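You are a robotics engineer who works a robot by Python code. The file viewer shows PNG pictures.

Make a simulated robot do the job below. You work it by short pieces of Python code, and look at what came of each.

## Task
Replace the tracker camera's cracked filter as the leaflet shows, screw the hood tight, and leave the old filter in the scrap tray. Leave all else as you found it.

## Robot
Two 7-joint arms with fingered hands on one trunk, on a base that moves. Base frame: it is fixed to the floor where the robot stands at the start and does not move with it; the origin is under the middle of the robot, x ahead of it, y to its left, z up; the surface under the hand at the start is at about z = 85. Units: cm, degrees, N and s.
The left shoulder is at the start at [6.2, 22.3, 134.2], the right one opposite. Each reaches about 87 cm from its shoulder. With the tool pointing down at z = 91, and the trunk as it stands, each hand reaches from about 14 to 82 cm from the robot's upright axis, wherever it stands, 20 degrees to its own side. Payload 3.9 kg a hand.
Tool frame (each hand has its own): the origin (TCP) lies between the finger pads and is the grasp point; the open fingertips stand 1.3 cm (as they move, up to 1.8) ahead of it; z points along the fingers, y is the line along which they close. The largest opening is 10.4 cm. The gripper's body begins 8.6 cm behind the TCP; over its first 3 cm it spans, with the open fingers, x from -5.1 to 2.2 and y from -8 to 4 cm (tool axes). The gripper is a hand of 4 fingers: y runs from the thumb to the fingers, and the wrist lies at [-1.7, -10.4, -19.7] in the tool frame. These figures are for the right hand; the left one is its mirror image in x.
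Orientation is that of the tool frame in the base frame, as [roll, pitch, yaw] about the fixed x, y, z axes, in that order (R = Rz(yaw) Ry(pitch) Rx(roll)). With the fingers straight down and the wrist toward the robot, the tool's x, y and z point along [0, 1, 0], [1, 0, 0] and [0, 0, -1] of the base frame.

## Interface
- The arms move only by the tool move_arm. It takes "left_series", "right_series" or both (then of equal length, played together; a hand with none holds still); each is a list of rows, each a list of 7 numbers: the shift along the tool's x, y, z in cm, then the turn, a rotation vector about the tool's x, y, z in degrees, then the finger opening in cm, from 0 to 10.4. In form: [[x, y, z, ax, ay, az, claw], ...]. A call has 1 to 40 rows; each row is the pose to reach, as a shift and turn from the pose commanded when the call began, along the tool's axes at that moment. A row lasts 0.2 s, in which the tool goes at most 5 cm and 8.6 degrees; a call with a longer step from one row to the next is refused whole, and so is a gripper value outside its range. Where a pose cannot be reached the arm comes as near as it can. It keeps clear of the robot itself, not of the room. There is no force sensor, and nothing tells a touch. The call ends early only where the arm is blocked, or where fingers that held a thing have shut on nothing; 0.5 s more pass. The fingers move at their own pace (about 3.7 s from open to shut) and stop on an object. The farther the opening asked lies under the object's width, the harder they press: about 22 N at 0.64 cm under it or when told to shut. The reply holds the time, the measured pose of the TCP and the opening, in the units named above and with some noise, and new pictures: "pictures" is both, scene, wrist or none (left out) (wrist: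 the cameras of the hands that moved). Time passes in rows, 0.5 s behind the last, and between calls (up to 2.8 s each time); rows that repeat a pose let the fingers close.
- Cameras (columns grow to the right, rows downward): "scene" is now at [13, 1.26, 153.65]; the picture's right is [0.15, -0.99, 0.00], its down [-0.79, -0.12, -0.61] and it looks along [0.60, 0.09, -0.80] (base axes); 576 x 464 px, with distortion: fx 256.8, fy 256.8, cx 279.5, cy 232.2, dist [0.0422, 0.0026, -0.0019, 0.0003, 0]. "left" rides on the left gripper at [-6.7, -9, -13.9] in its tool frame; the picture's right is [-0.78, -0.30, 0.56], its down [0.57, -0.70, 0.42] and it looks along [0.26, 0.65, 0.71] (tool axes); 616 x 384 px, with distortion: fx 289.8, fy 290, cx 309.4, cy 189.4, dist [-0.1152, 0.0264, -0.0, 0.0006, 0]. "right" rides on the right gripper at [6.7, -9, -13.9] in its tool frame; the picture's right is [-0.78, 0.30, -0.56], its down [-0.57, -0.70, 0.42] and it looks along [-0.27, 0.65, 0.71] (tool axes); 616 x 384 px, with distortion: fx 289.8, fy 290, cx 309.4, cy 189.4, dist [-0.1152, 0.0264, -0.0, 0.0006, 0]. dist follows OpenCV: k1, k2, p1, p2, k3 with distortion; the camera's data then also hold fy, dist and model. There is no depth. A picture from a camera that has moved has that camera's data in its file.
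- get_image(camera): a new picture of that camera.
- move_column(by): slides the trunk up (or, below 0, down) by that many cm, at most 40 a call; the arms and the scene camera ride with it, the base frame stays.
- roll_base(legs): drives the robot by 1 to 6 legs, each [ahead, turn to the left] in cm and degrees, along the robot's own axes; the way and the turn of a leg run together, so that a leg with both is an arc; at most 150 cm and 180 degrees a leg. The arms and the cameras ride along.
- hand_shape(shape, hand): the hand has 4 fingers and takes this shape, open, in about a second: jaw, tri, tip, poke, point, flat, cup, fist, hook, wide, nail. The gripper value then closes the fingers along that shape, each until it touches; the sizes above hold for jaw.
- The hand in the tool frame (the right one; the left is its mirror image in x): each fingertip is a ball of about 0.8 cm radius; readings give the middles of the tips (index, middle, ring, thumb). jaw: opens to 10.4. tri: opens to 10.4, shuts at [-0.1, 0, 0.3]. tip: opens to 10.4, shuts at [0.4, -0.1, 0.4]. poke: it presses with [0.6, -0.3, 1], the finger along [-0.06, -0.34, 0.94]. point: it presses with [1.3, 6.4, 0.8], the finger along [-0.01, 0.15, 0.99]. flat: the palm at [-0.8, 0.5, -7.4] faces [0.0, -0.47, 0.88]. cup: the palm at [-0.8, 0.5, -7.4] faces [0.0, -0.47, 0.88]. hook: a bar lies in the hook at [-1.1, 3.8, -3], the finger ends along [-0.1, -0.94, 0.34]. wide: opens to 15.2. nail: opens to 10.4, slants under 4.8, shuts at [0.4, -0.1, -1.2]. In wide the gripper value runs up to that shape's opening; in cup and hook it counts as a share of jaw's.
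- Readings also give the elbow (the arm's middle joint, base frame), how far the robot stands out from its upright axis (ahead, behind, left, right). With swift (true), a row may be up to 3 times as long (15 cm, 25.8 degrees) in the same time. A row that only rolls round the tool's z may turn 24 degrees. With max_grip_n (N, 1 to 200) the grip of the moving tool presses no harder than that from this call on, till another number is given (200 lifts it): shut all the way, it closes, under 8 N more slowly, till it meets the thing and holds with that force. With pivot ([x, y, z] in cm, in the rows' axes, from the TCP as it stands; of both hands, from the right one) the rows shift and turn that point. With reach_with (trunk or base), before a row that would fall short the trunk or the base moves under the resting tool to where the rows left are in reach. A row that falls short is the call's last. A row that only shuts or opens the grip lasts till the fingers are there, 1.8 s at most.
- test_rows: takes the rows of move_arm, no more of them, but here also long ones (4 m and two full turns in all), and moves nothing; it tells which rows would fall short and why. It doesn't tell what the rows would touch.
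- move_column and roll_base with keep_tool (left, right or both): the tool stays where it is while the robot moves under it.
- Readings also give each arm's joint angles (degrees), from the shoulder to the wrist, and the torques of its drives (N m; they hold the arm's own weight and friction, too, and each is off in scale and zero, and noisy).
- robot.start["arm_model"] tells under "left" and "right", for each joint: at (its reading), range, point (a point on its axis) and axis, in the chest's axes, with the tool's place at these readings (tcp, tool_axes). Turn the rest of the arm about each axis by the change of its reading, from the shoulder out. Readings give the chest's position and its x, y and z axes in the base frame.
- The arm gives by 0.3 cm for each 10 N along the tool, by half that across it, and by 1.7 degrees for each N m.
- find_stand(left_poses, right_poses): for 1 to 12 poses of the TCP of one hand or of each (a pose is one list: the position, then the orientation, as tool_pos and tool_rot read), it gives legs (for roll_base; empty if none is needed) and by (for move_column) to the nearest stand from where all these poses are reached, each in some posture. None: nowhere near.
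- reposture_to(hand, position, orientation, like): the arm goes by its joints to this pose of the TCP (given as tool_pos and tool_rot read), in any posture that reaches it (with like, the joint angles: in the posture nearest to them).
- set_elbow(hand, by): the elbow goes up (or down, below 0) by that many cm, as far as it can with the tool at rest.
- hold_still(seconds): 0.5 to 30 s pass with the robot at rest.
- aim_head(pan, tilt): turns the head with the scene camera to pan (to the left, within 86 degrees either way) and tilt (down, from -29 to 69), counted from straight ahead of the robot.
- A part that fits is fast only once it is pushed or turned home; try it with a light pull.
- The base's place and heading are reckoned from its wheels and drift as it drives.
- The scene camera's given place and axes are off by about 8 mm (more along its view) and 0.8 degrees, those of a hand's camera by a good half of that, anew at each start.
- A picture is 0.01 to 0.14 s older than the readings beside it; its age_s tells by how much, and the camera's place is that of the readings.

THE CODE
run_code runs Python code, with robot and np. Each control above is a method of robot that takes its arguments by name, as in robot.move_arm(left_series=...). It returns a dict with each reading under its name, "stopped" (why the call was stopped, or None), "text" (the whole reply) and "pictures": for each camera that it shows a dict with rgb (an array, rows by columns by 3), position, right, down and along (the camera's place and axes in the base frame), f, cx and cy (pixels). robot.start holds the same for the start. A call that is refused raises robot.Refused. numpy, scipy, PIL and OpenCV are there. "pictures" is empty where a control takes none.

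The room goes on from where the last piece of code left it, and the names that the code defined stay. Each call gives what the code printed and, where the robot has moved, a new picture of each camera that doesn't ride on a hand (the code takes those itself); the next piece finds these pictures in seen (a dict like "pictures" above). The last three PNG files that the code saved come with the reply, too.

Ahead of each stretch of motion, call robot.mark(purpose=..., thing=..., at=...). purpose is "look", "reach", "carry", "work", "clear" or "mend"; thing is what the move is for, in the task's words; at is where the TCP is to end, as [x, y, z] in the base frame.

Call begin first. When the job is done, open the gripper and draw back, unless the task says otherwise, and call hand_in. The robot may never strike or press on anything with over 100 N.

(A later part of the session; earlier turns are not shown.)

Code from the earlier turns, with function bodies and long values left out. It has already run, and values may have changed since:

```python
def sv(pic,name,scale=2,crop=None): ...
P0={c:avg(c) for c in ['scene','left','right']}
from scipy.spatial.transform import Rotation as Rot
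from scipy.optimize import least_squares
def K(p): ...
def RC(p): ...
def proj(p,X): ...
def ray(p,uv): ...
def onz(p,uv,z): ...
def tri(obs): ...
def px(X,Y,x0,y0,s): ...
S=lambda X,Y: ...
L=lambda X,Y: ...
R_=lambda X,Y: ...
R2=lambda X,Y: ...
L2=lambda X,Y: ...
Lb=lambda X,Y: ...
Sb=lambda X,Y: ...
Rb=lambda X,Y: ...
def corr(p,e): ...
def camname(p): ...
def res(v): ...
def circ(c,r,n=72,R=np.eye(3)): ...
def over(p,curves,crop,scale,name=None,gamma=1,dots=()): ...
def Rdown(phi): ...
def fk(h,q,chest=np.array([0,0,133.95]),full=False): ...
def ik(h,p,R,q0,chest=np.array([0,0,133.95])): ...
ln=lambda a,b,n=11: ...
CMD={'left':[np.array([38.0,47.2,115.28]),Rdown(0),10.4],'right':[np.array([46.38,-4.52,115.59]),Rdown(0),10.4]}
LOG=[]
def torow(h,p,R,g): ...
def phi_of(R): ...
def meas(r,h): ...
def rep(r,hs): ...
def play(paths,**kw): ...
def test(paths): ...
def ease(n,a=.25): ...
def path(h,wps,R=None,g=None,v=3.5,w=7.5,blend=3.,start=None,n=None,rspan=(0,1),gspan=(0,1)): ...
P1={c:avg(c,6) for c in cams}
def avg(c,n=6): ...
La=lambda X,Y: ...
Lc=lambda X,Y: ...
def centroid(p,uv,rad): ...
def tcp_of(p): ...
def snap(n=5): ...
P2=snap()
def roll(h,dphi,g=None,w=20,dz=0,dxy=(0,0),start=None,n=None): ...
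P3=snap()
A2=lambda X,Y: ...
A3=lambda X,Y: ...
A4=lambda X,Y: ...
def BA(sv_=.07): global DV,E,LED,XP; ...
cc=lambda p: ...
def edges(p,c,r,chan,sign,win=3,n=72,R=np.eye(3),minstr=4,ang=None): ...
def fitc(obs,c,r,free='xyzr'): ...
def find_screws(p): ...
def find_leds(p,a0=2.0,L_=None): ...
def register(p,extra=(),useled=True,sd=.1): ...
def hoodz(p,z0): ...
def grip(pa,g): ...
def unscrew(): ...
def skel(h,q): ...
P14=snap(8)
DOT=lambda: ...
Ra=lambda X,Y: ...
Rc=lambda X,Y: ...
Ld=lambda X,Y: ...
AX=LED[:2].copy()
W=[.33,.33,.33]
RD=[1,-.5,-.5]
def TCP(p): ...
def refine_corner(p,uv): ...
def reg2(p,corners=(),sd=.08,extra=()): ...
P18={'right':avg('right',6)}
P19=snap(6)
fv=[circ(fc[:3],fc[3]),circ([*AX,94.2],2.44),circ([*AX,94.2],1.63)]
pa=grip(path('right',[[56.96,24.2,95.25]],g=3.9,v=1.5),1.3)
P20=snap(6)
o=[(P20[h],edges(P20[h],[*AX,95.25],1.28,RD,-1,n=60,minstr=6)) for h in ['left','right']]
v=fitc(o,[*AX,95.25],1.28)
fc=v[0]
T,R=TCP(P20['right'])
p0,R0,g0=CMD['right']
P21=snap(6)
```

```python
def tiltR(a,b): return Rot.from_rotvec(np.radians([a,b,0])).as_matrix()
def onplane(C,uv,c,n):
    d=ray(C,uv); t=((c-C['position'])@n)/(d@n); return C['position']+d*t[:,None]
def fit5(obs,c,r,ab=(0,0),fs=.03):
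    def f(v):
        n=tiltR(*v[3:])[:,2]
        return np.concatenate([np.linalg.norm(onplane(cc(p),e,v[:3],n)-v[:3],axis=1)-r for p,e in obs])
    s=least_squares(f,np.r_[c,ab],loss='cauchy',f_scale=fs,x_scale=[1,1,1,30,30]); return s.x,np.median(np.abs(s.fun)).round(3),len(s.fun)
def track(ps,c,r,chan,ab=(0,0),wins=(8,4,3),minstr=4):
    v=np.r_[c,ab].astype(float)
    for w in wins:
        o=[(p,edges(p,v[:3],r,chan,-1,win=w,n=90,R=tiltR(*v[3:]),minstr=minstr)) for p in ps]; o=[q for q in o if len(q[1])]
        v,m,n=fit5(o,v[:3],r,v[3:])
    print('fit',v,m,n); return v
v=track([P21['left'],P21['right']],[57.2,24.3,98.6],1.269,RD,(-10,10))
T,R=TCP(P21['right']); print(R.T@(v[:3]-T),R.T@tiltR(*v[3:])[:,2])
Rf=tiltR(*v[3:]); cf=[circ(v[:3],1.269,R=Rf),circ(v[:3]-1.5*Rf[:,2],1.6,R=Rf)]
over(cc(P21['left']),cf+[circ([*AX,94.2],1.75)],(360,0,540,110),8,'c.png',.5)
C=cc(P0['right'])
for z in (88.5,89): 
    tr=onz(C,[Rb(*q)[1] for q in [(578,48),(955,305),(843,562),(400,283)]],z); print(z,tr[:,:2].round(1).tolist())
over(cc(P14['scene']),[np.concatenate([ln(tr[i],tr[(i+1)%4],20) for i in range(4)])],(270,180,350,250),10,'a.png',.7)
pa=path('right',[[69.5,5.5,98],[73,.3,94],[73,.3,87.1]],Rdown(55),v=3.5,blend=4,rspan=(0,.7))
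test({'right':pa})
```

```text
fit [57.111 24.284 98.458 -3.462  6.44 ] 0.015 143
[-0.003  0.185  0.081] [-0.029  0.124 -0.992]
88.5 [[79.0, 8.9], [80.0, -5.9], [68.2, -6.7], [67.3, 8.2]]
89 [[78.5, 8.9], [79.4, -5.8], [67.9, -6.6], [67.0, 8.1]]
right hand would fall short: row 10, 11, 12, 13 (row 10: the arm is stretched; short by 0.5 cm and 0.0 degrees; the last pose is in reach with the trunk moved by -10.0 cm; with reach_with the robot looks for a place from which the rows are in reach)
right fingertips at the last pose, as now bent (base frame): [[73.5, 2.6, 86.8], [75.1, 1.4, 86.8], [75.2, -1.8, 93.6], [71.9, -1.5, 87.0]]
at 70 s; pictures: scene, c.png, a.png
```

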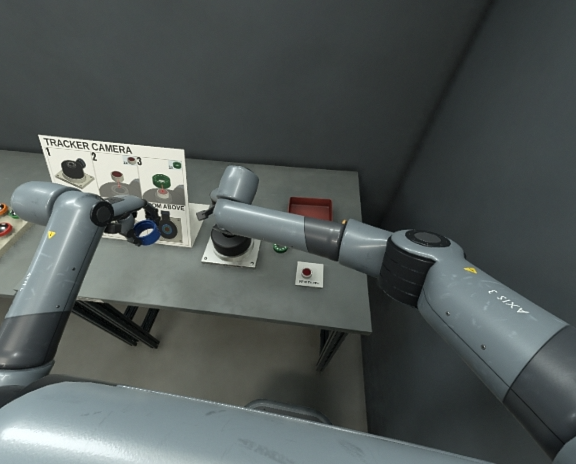

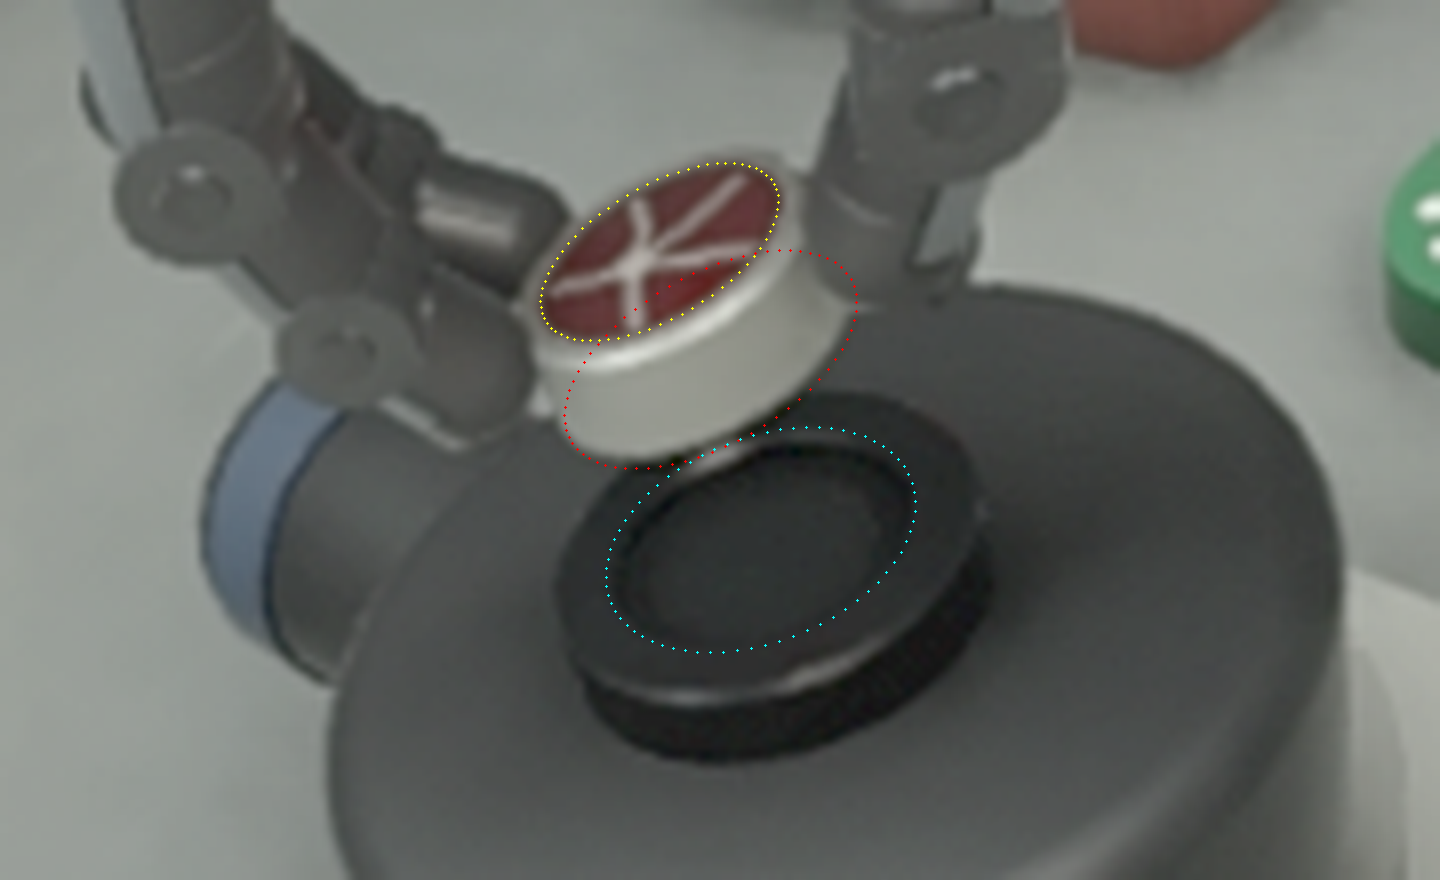

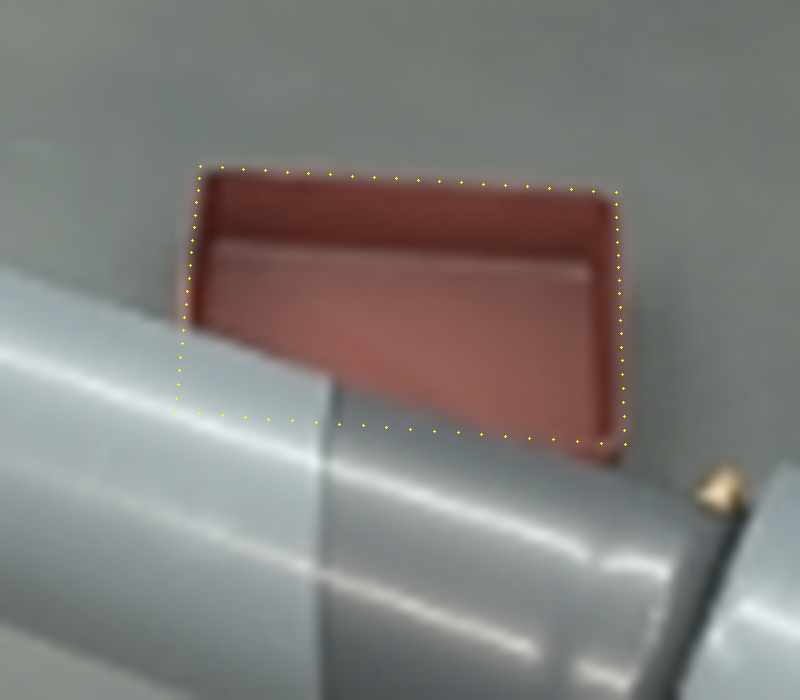

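```python
for z in (85.2,85.6): print(z,onz(C,[Rb(*q)[1] for q in [(553,127),(892,352)]],z))
pa=path('right',[[70,3.5,98],[72.3,0,92.3]],Rdown(36),v=3.5,blend=6,rspan=(0,.7))
t_=test({'right':pa+[(np.array([72.3,0,86.9]),Rdown(36),1.3)]})
assert 'every row' in t_['text']
r=play({'right':pa})
P22=snap(6)
over(cc(P22['right']),[np.concatenate([ln(tr[i],tr[(i+1)%4],40) for i in range(4)])],(0,0,616,384),2.5,'a.png',.7)
reg2(P22['left'],['corner_nl','corner_nr','leafcorner'])
over(cc(P22['left']),[],(410,30,500,110),14,'b.png',.45)
```

```text
85.2 [[78.585  8.329 85.2  ]
 [79.53  -5.405 85.2  ]]
85.6 [[78.215  8.273 85.6  ]
 [79.153 -5.338 85.6  ]]
every row is in reach
right fingertips at the last pose, as now bent (base frame): [[73.5, 2.0, 86.6], [74.7, 0.4, 86.6], [73.7, -2.7, 93.4], [70.7, -1.3, 86.8]]
t 73.1 stopped None chest [0.0, -0.03, 134.05]
  right [72.29  0.22 92.3 ] err [-0.01  0.22  0.  ] rot err [0.162 0.118 0.2  ] w 2.6
   tips [[0.85, 2.13, 0.41], [-1.16, 2.1, 0.36], [-3.01, -0.52, -6.4], [0.07, -2.13, 0.3]]
   q [61.8, 16.4, -68.7, 47.7, 62.1, -37.1, 9.6] tq [27.44, 3.45, 3.78, 4.19, -0.64, 0.76, 0.0]
left tcp by camera [ 46.962  42.102 101.979] err [-0.038  0.102 -0.021] [ 0.096  0.006 -0.194]
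right tcp by camera [72.326  0.095 92.354] err [0.026 0.095 0.054] [0.01 0.08 0.16]
reg left 3 6 [-0.03  -0.1   -0.029  0.051 -0.028 -0.052] rms 0.25
at 73 s; pictures: scene, a.png, b.png
```

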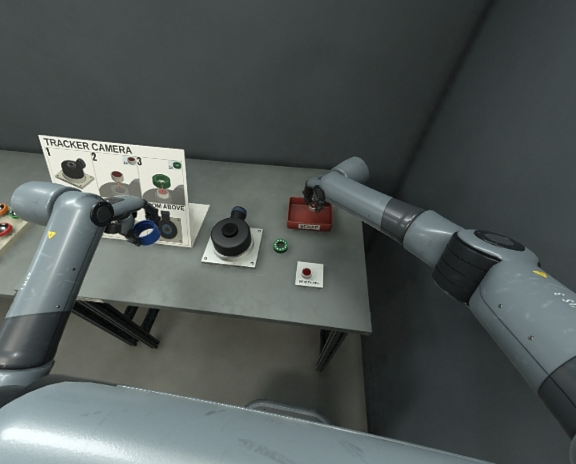

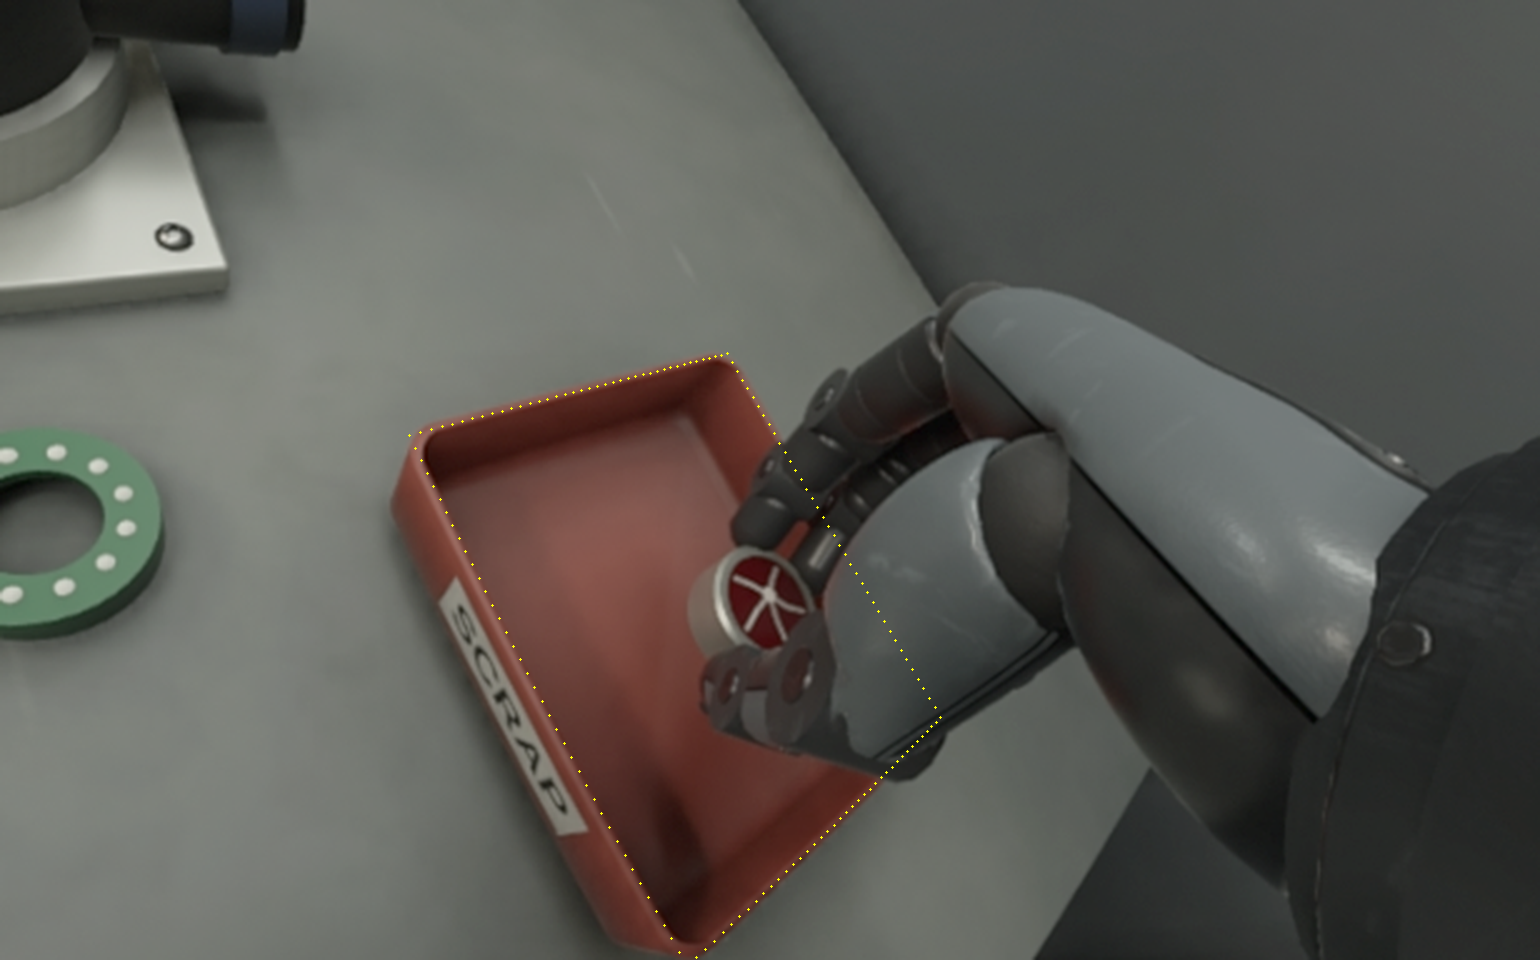

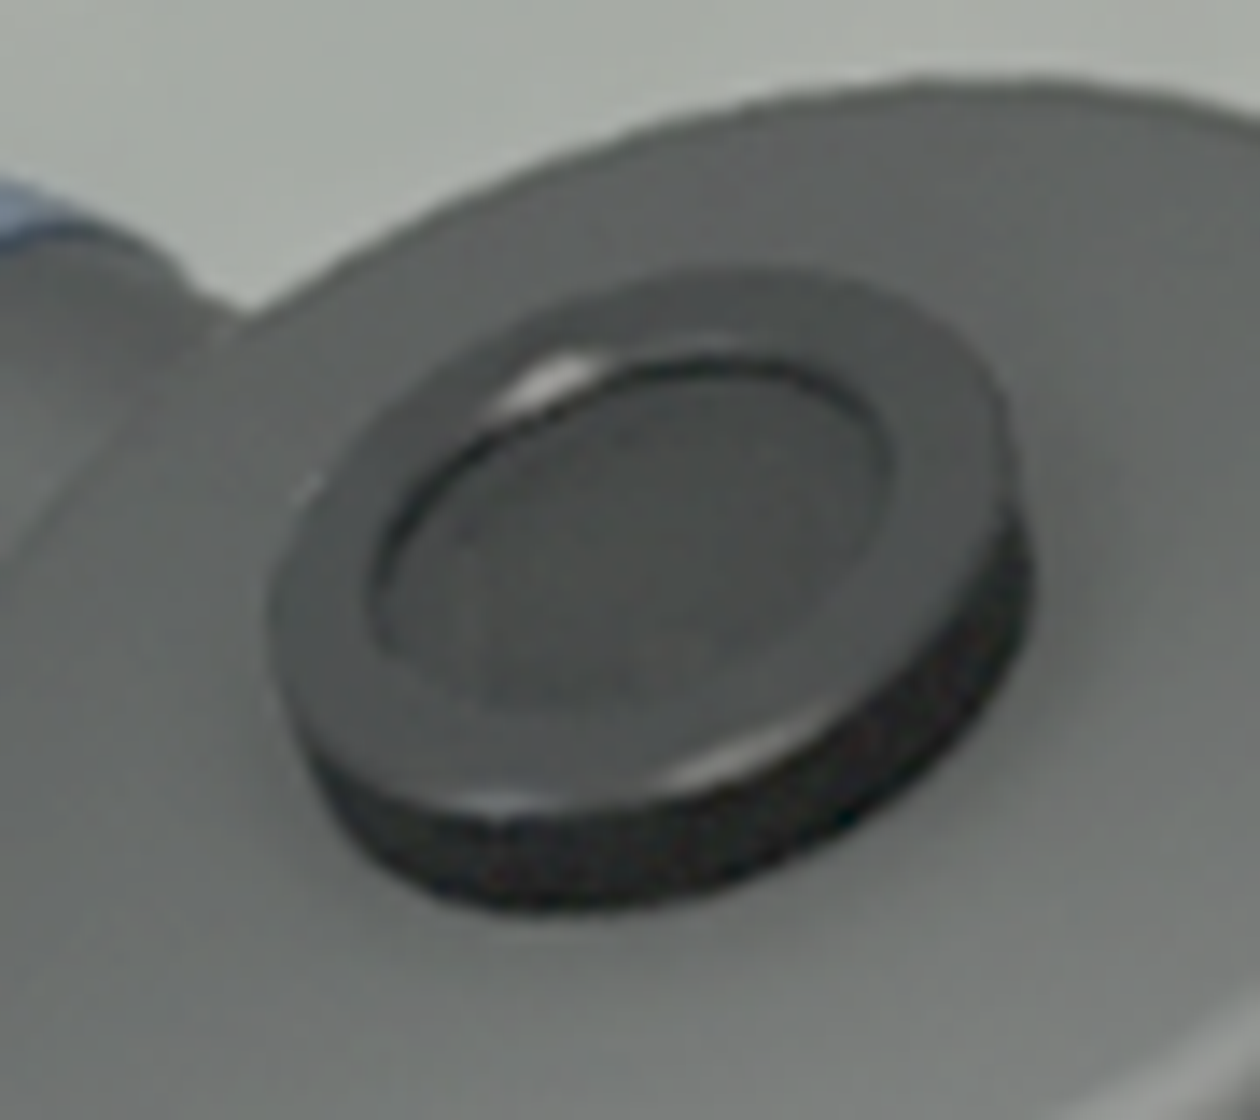

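```python
print('floor/wall',onz(cc(P22['scene']),[(364,340),(367,400),(370,430)],0), r['right_elbow'])
print('tray floor',tri([(cc(P22['right']),px(682,411,0,0,2.5)),(C,Rb(553,127)[1])]))
r=play({'right':path('right',[[72.3,0,87.15]],v=1.8)})
robot.mark(purpose='clear',thing='cracked filter',at=[72.3,0,93])
r=play({'right':[(CMD['right'][0],CMD['right'][1],4.0)]})
P23=snap(4); print(r['right_elbow'])
over(cc(P23['right']),[np.concatenate([ln(tr[i],tr[(i+1)%4],40) for i in range(4)])],(0,0,616,384),2.5,'a.png',.7)
over(P22['scene'],[],(0,0,576,464),2.5,'b.png',.5)
over(P1['left'],[],(0,0,616,384),2,'c.png',.5)
```

```text
floor/wall [[ 60.715 -38.528   0.   ]
 [ 32.356 -38.582   0.   ]
 [ 20.898 -39.225   0.   ]] [34.98, -22.87, 122.01]
tray floor (array([77.662,  8.191, 86.209]), [array([-0.1,  0.1]), array([ 0., -0.])])
t 74.5 stopped None chest [-0.01, -0.02, 134.05]
  right [72.28  0.06 87.26] err [-0.02  0.06  0.11] rot err [-0.059  0.081  0.1  ] w 2.61
   tips [[0.85, 2.13, 0.41], [-1.16, 2.1, 0.36], [-3.01, -0.52, -6.4], [0.07, -2.13, 0.3]]
   q [63.8, 2.6, -67.9, 22.0, 75.4, -30.3, -9.2] tq [27.19, 2.69, 1.53, 3.21, -0.52, 0.72, 0.0]
t 76.0 stopped None chest [-0.06, -0.05, 134.09]
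  right [72.3   0.03 87.24] err [0.   0.03 0.09] rot err [-0.059  0.081  0.1  ] w 3.92
   tips [[0.86, 2.8, 0.39], [-1.07, 2.79, 0.38], [-2.98, -0.71, -5.52], [-0.12, -2.98, 0.3]]
   q [64.1, 3.3, -70.1, 23.0, 76.8, -30.1, -8.2] tq [26.47, 2.44, 2.1, 2.61, -0.43, 0.83, 0.0]
left tcp by camera [ 46.962  42.119 101.978] err [-0.038  0.119 -0.022] [ 0.088  0.005 -0.199]
right tcp by camera [72.393 -0.065 87.102] err [ 0.093 -0.065 -0.048] [0.08  0.089 0.022]
[33.79, -15.89, 121.73]
at 76 s; pictures: scene, a.png, b.png, c.png
```

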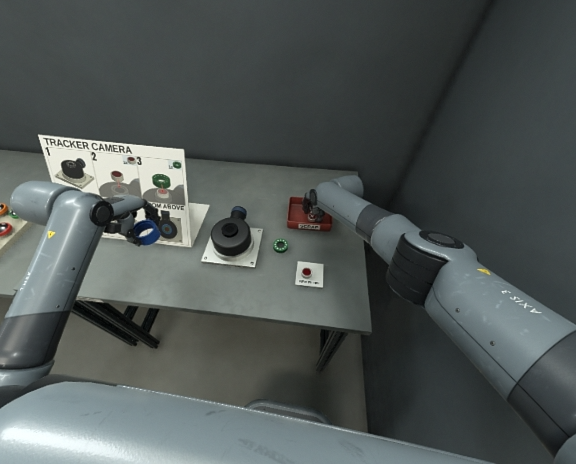

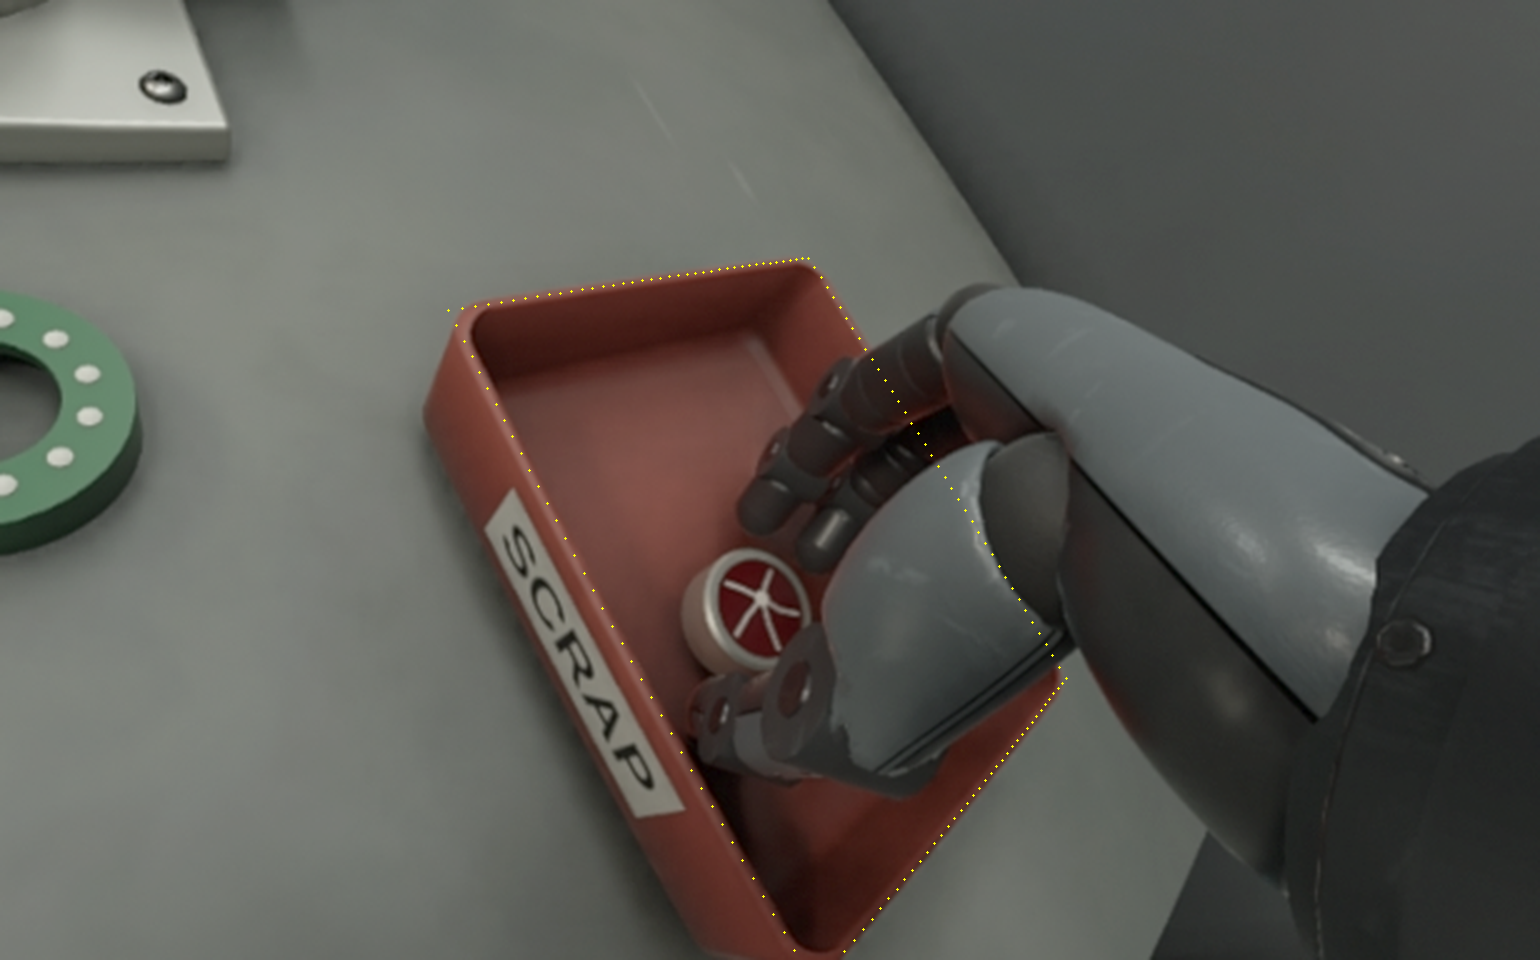

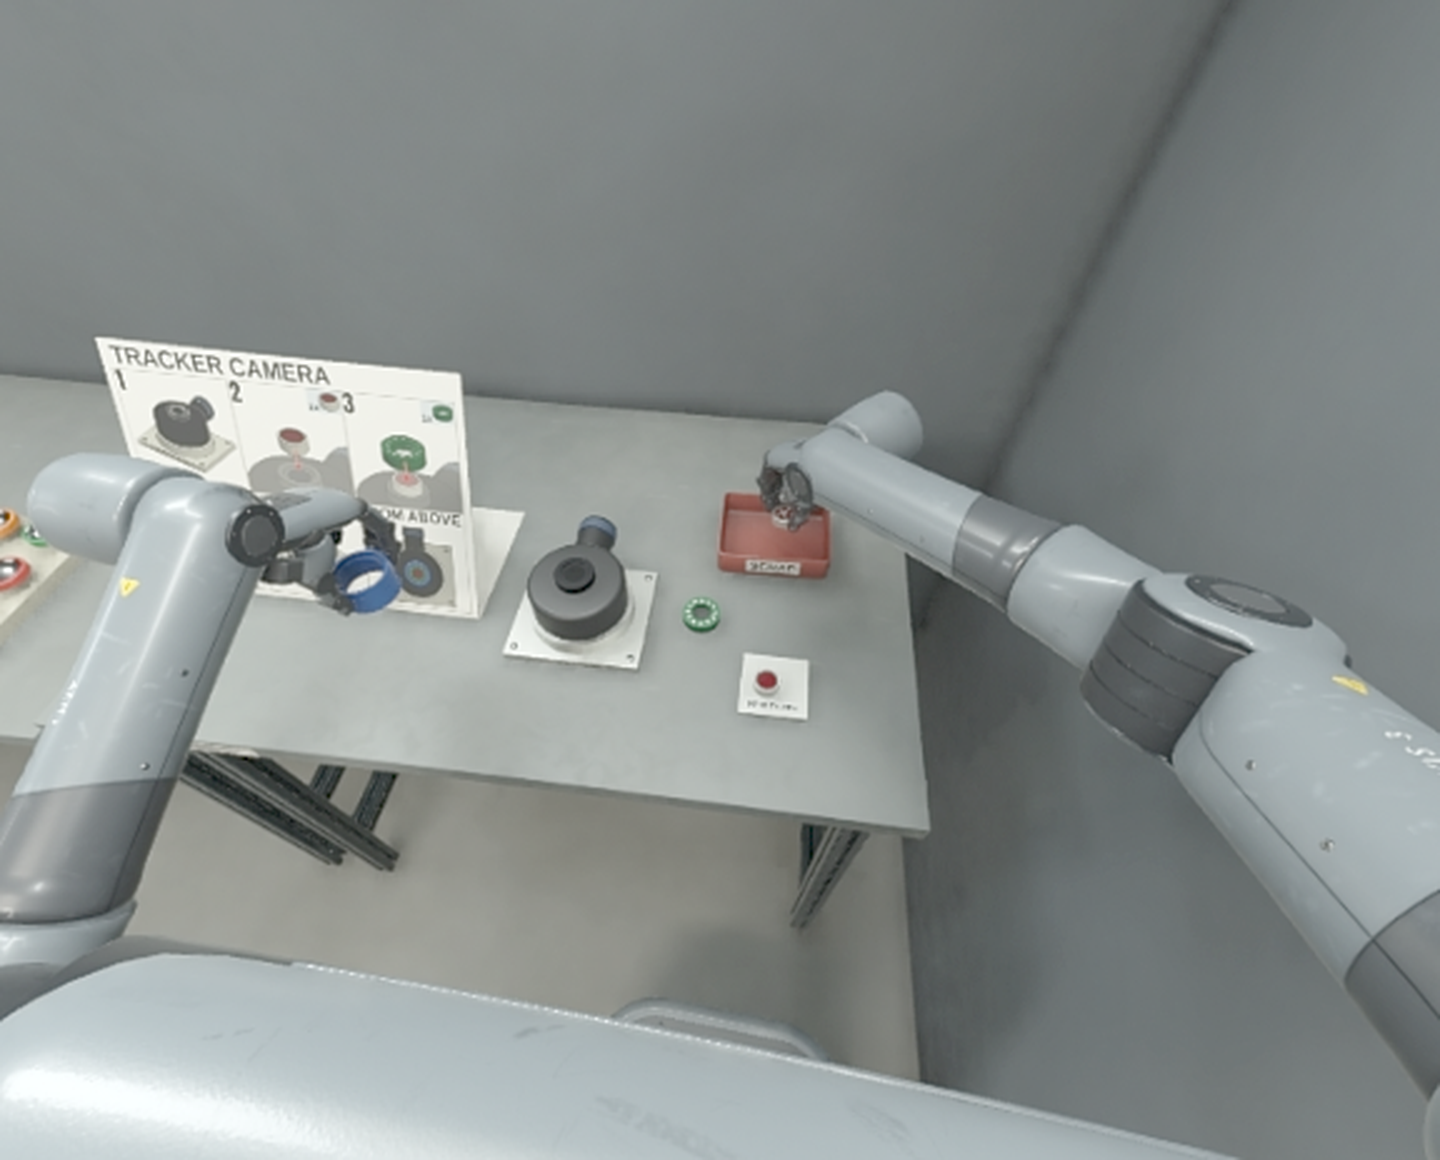

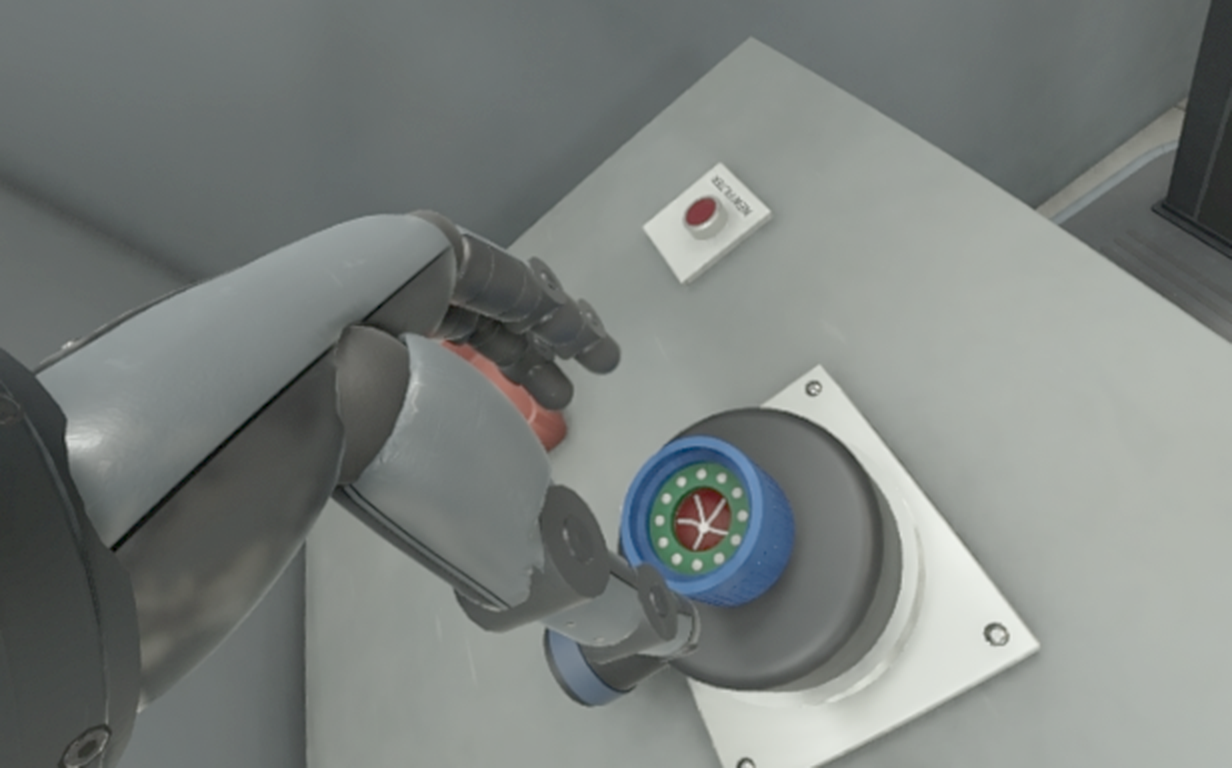

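```python
for r_,c_ in LOG[-14:]: print(c_['right'][0],r_['right_elbow'],r_['stands out'])
p,R,J=fk('right',r['right_joint angles'],full=True); SH=J[1]; L1=np.linalg.norm(J[3]-J[1]); L2_=np.linalg.norm(J[5]-J[3]); print(SH,L1,L2_)
def worst_elbow(p,R):
    w=p+R@[-1.7,-10.4,-19.7]; d=w-SH; D=np.linalg.norm(d); u=d/D; a=(L1**2-L2_**2+D*D)/(2*D); rr=np.sqrt(max(0,L1**2-a*a))
    return (SH+a*u)[1]-rr*np.sqrt(1-u[1]**2)
print(worst_elbow(np.array([59,9,86.35]),Rdown(40)),worst_elbow(np.array([59,9,96]),Rdown(40)))
for ph in (36,0,-15,-25):
    pa=path('right',[[72.3,0,94],[52,0,94],[50.1,-.08,91]],Rdown(ph),g=4.4,v=4,w=8,blend=3,rspan=(.14,.9))
    print(ph,len(pa),np.round([worst_elbow(a,b) for a,b,_ in pa],1))
    test({'right':pa+[(np.array([50.1,-.08,86.9]),Rdown(ph),4)]})
```

```text
[ 46.38  -4.52 115.59] [18.75, -18.08, 107.47] [66.5, 23.5, 30.8, 28.7]
[ 46.38  -4.52 115.59] [18.94, -18.07, 107.4] [66.2, 23.5, 30.9, 28.6]
[ 46.38  -4.52 115.59] [18.86, -18.14, 107.48] [66.3, 23.5, 30.8, 28.7]
[ 57.   24.2 100.5] [32.43, -14.02, 120.04] [63.8, 23.5, 48.4, 29.5]
[56.912 24.18  95.45 ] [32.9, -13.85, 120.65] [63.2, 23.5, 48.4, 29.5]
[56.912 24.18  98.45 ] [33.23, -14.57, 121.19] [63.2, 23.5, 48.4, 29.5]
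[59.    9.   86.35] [30.93, -24.55, 115.87] [65.3, 23.5, 48.4, 31.4]
[59.    9.   86.35] [30.93, -24.55, 115.87] [65.8, 23.5, 48.4, 31.4]
[56.95 24.2  99.8 ] [33.9, -14.58, 121.49] [63.3, 23.5, 48.4, 29.4]
[56.96 24.2  95.25] [33.07, -13.54, 121.02] [63.1, 23.5, 48.4, 29.6]
[56.96 24.2  98.55] [33.82, -14.87, 121.81] [62.9, 23.5, 48.4, 29.4]
[72.3  0.  92.3] [34.98, -22.87, 122.01] [78.4, 23.5, 48.4, 30.2]
[72.3   0.   87.15] [33.91, -15.89, 121.7] [78.3, 23.5, 48.4, 29.2]
[72.3   0.   87.15] [33.79, -15.89, 121.73] [78.7, 23.5, 48.4, 29.2]
[  8.835 -21.984 135.058] 29.07186797578334 35.27018508917042
-25.506315709629902 -28.625969914554545
36 9 [-19.6 -23.  -27.9 -31.3 -33.8 -35.9 -37.5 -38.2 -38.2]
every row is in reach
right fingertips at the last pose, as now bent (base frame): [[51.9, 2.3, 86.6], [53.0, 0.7, 86.6], [51.3, -2.9, 92.5], [47.8, -1.8, 86.7]]
0 9 [-19.6 -23.1 -28.  -30.9 -32.8 -33.9 -34.5 -34.5 -34.5]
every row is in reach
right fingertips at the last pose, as now bent (base frame): [[52.9, 0.8, 86.6], [52.9, -1.2, 86.6], [49.4, -3.1, 92.5], [47.2, -0.2, 86.7]]
-15 11 [-18.9 -21.8 -25.5 -28.8 -30.7 -31.8 -32.4 -32.5 -32.2 -32.2 -32.2]
every row is in reach
right fingertips at the last pose, as now bent (base frame): [[53.1, 0.1, 86.6], [52.5, -1.9, 86.6], [48.7, -2.8, 92.5], [47.3, 0.6, 86.7]]
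-25 13 [-18.5 -20.9 -23.6 -27.  -29.1 -30.4 -31.1 -31.4 -31.3 -30.9 -30.5 -30.5 -30.5]
every row is in reach
right fingertips at the last pose, as now bent (base frame): [[53.0, -0.4, 86.6], [52.2, -2.2, 86.6], [48.2, -2.5, 92.5], [47.5, 1.1, 86.7]]
at 76 s; pictures: scene
```

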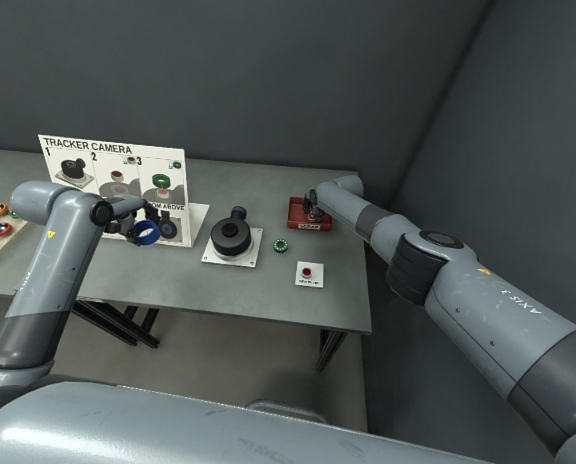

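```python
r=play({'right':path('right',[[72.3,0,91],[71,0,93.5]],g=4.4,v=2.8,blend=1.5,gspan=(.6,1))})
print(r['right_elbow'],r['stands out'])
qa=np.array(r['right_joint angles'])
for ph in (36,15):
  for seed in ([15,0,-30,105,0,-70,20],[25,10,-45,105,10,-60,30]):
    qb,e=ik('right',np.array([50.1,-.08,92]),Rdown(ph),np.array(seed,float)); print(ph,qb.round(0),e.round(3))
    for s_ in np.linspace(0,1,6):
        p,R,J=fk('right',qa+(qb-qa)*s_,full=True); print('   ',p.round(1),R[:,2].round(2),'elbow',J[3].round(1))
```

```text
t 77.2 stopped None chest [-0.03, -0.07, 134.09]
  right [71.1  -0.05 93.59] err [ 0.1  -0.05  0.09] rot err [-0.059  0.081 -0.   ] w 4.24
   tips [[0.94, 2.98, 0.42], [-1.06, 2.98, 0.35], [-3.01, -0.74, -5.38], [0.04, -3.01, 0.31]]
   q [60.6, 21.6, -69.8, 57.5, 57.8, -39.0, 16.4] tq [26.82, 2.53, 5.16, 2.99, -0.57, 0.86, -0.02]
[34.52, -25.25, 122.11] [77.6, 23.5, 48.4, 32.5]
36 [  7.   9. -37. 105.   8. -68.   6.] 0.0
    [71.  -0.  93.5] [-0. -0. -1.] elbow [ 34.6 -25.4 122. ]
    [63.7  4.  89.6] [-0.06 -0.01 -1.  ] elbow [ 31.6 -25.7 117.3]
    [58.   6.6 88.4] [-0.07  0.01 -1.  ] elbow [ 27.8 -25.8 113.2]
    [54.2  7.  89.1] [-0.05  0.03 -1.  ] elbow [ 23.3 -25.8 109.8]
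    [51.8  4.9 90.5] [-0.02  0.03 -1.  ] elbow [ 18.4 -25.5 107.2]
    [50.1 -0.1 92. ] [-0. -0. -1.] elbow [ 13.1 -25.  105.6]
36 [ 16.  23. -48. 107.  14. -63.  22.] 0.0
    [71.  -0.  93.5] [-0. -0. -1.] elbow [ 34.6 -25.4 122. ]
    [65.   1.9 90.1] [-0.05 -0.01 -1.  ] elbow [ 32.1 -26.9 118.3]
    [59.8  3.1 88.6] [-0.07 -0.01 -1.  ] elbow [ 29.1 -28.2 115. ]
    [55.7  3.3 88.7] [-0.07 -0.   -1.  ] elbow [ 25.6 -29.4 112.2]
    [52.5  2.3 90. ] [-0.04  0.   -1.  ] elbow [ 21.6 -30.4 109.9]
    [50.1 -0.1 92. ] [ 0. -0. -1.] elbow [ 17.3 -31.3 108.2]
15 [  3.   2. -39. 102. -12. -70.  26.] 0.0
    [71.  -0.  93.5] [-0. -0. -1.] elbow [ 34.6 -25.4 122. ]
    [63.4  4.6 89. ] [-0.05 -0.01 -1.  ] elbow [ 31.3 -25.1 116.8]
    [57.6  7.7 87.7] [-0.06 -0.   -1.  ] elbow [ 27.1 -24.6 112.3]
    [53.8  8.3 88.6] [-0.04  0.02 -1.  ] elbow [ 22.1 -23.8 108.8]
    [51.8  5.9 90.4] [-0.01  0.03 -1.  ] elbow [ 16.6 -22.8 106.4]
    [50.1 -0.1 92. ] [-0.  0. -1.] elbow [ 11.  -21.4 105.2]
15 [ 11.  15. -48. 104.  -5. -70.  40.] 0.0
    [71.  -0.  93.5] [-0. -0. -1.] elbow [ 34.6 -25.4 122. ]
    [64.4  2.5 89.4] [-0.06 -0.03 -1.  ] elbow [ 31.8 -26.2 117.7]
    [59.   4.2 87.7] [-0.08 -0.03 -1.  ] elbow [ 28.4 -26.8 113.9]
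    [54.9  4.6 88. ] [-0.07 -0.02 -1.  ] elbow [ 24.4 -27.2 110.7]
    [52.1  3.3 89.6] [-0.04 -0.01 -1.  ] elbow [ 19.9 -27.4 108.2]
    [50.1 -0.1 92. ] [-0.  0. -1.] elbow [ 15.  -27.4 106.4]
at 77 s; pictures: scene
```

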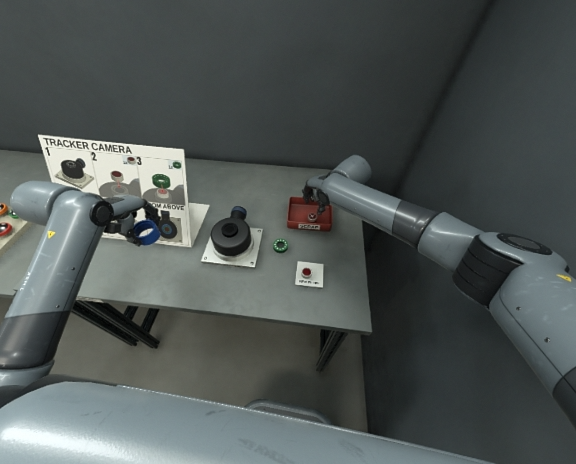

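```python
robot.mark(purpose='reach',thing='new filter',at=[50.1,-0.1,87])
r=robot.set_elbow(hand='right',by=-10); rep(r,['right']); print(r['right_elbow'],r['stands out'])
r=play({'right':path('right',[[59,0,93]],Rdown(10),v=4,w=8)})
print(r['right_elbow'],r['stands out'],worst_elbow(*CMD['right'][:2]))
```

```text
t 78.8 stopped None chest [-0.06, -0.1, 134.1]
  right [71.13 -0.   93.63] err [ 0.13 -0.    0.13] rot err [0.022 0.14  0.1  ] w 4.24
   tips [[0.94, 2.98, 0.42], [-1.06, 2.98, 0.35], [-3.01, -0.74, -5.38], [0.04, -3.01, 0.31]]
   q [47.4, 2.5, -26.3, 51.0, 28.6, -53.6, -6.1] tq [24.96, 0.88, 2.03, 9.82, -0.57, 0.73, -0.03]
[30.92, -19.0, 116.06] [77.6, 23.5, 48.4, 28.9]
t 80.0 stopped None chest [-0.04, -0.0, 134.2]
  right [58.96 -0.14 92.99] err [-0.04 -0.14 -0.01] rot err [ 0.  -0.  -0.1] w 4.24
   tips [[0.94, 2.98, 0.42], [-1.06, 2.98, 0.35], [-3.01, -0.74, -5.38], [0.04, -3.01, 0.31]]
   q [25.7, 12.7, -44.8, 88.1, 2.1, -68.3, 44.3] tq [18.66, -2.24, 3.09, 9.6, -0.85, 0.51, -0.03]
[22.23, -25.49, 109.27] [65.8, 23.5, 48.4, 32.8] -33.0978535534042
at 80 s; pictures: scene
```

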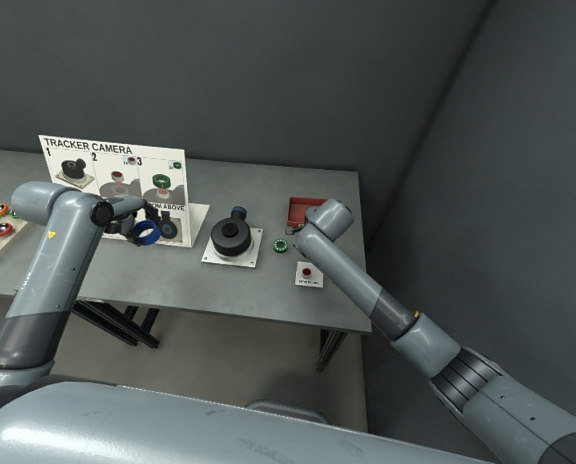

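```python
r=play({'right':path('right',[[50.1,-.08,91]],Rdown(-15),v=4,w=8)})
print(r['right_elbow'],r['stands out'],worst_elbow(*CMD['right'][:2]))
P24=snap(6)
reg2(P24['right'],['card1','card2','card4','corner_nr'])
p=P24['right']; c0=np.array([50.1,-.08,87.15])
for w in (6,3):
    e=edges(p,c0,1.269,RD,-1,win=w); v=fitc([(p,e)],c0,1.269,'xy'); c0=v[0][:3]
print(v,fitc([(p,e)],c0,1.269,'xyz')); NF=c0
o=[(q,edges(q,NF,1.269,RD,-1,n=30,minstr=2)) for q in (P0['right'],P1['left'],P2['left'],P3['left'])]
print(fitc(o+[(p,e)],c0,1.269,'xyz'))
print(TCP(p)[0])
over(cc(p),[circ(NF,1.269),circ(NF-[0,0,1.5],1.6)],(0,0,616,384),2.5,'a.png',.8,dots=DOT()+[XP['card%d'%i] for i in (1,2,3,4)])
over(cc(p),[circ(NF,1.269),circ(NF-[0,0,1.5],1.6)],(200,190,350,330),8,'b.png',.8,dots=DOT()+[XP['card%d'%i] for i in (1,2,3,4)])
```

```text
t 81.3 stopped None chest [0.01, 0.01, 134.16]
  right [50.02 -0.04 91.18] err [-0.08  0.04  0.18] rot err [0.316 0.019 0.1  ] w 4.24
   tips [[0.94, 2.98, 0.42], [-1.06, 2.98, 0.35], [-3.01, -0.74, -5.38], [0.04, -3.01, 0.31]]
   q [16.6, 12.0, -54.8, 96.5, -15.3, -85.1, 75.1] tq [14.67, -3.77, 2.44, 9.59, -0.95, 0.21, -0.06]
[17.27, -25.36, 106.92] [56.3, 23.5, 48.4, 32.2] -32.18603417339426
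left tcp by camera [ 46.963  42.109 101.988] err [-0.037  0.109 -0.012] [ 0.09   0.005 -0.2  ]
right tcp by camera [50.054  0.013 91.165] err [-0.046  0.093  0.165] [ 0.393  0.035 -0.046]
reg right 0 3 [ 0.036  0.032 -0.026 -0.052  0.056  0.041] rms 0.71
(array([50.091, -0.057, 87.15 ,  1.269]), np.float64(0.008), 71) (array([50.084, -0.05 , 87.167,  1.269]), np.float64(0.007), 71)
(array([50.107, -0.075, 87.111,  1.269]), np.float64(0.022), 191)
[50.002 -0.034 91.194]
at 81 s; pictures: scene, a.png, b.png
```

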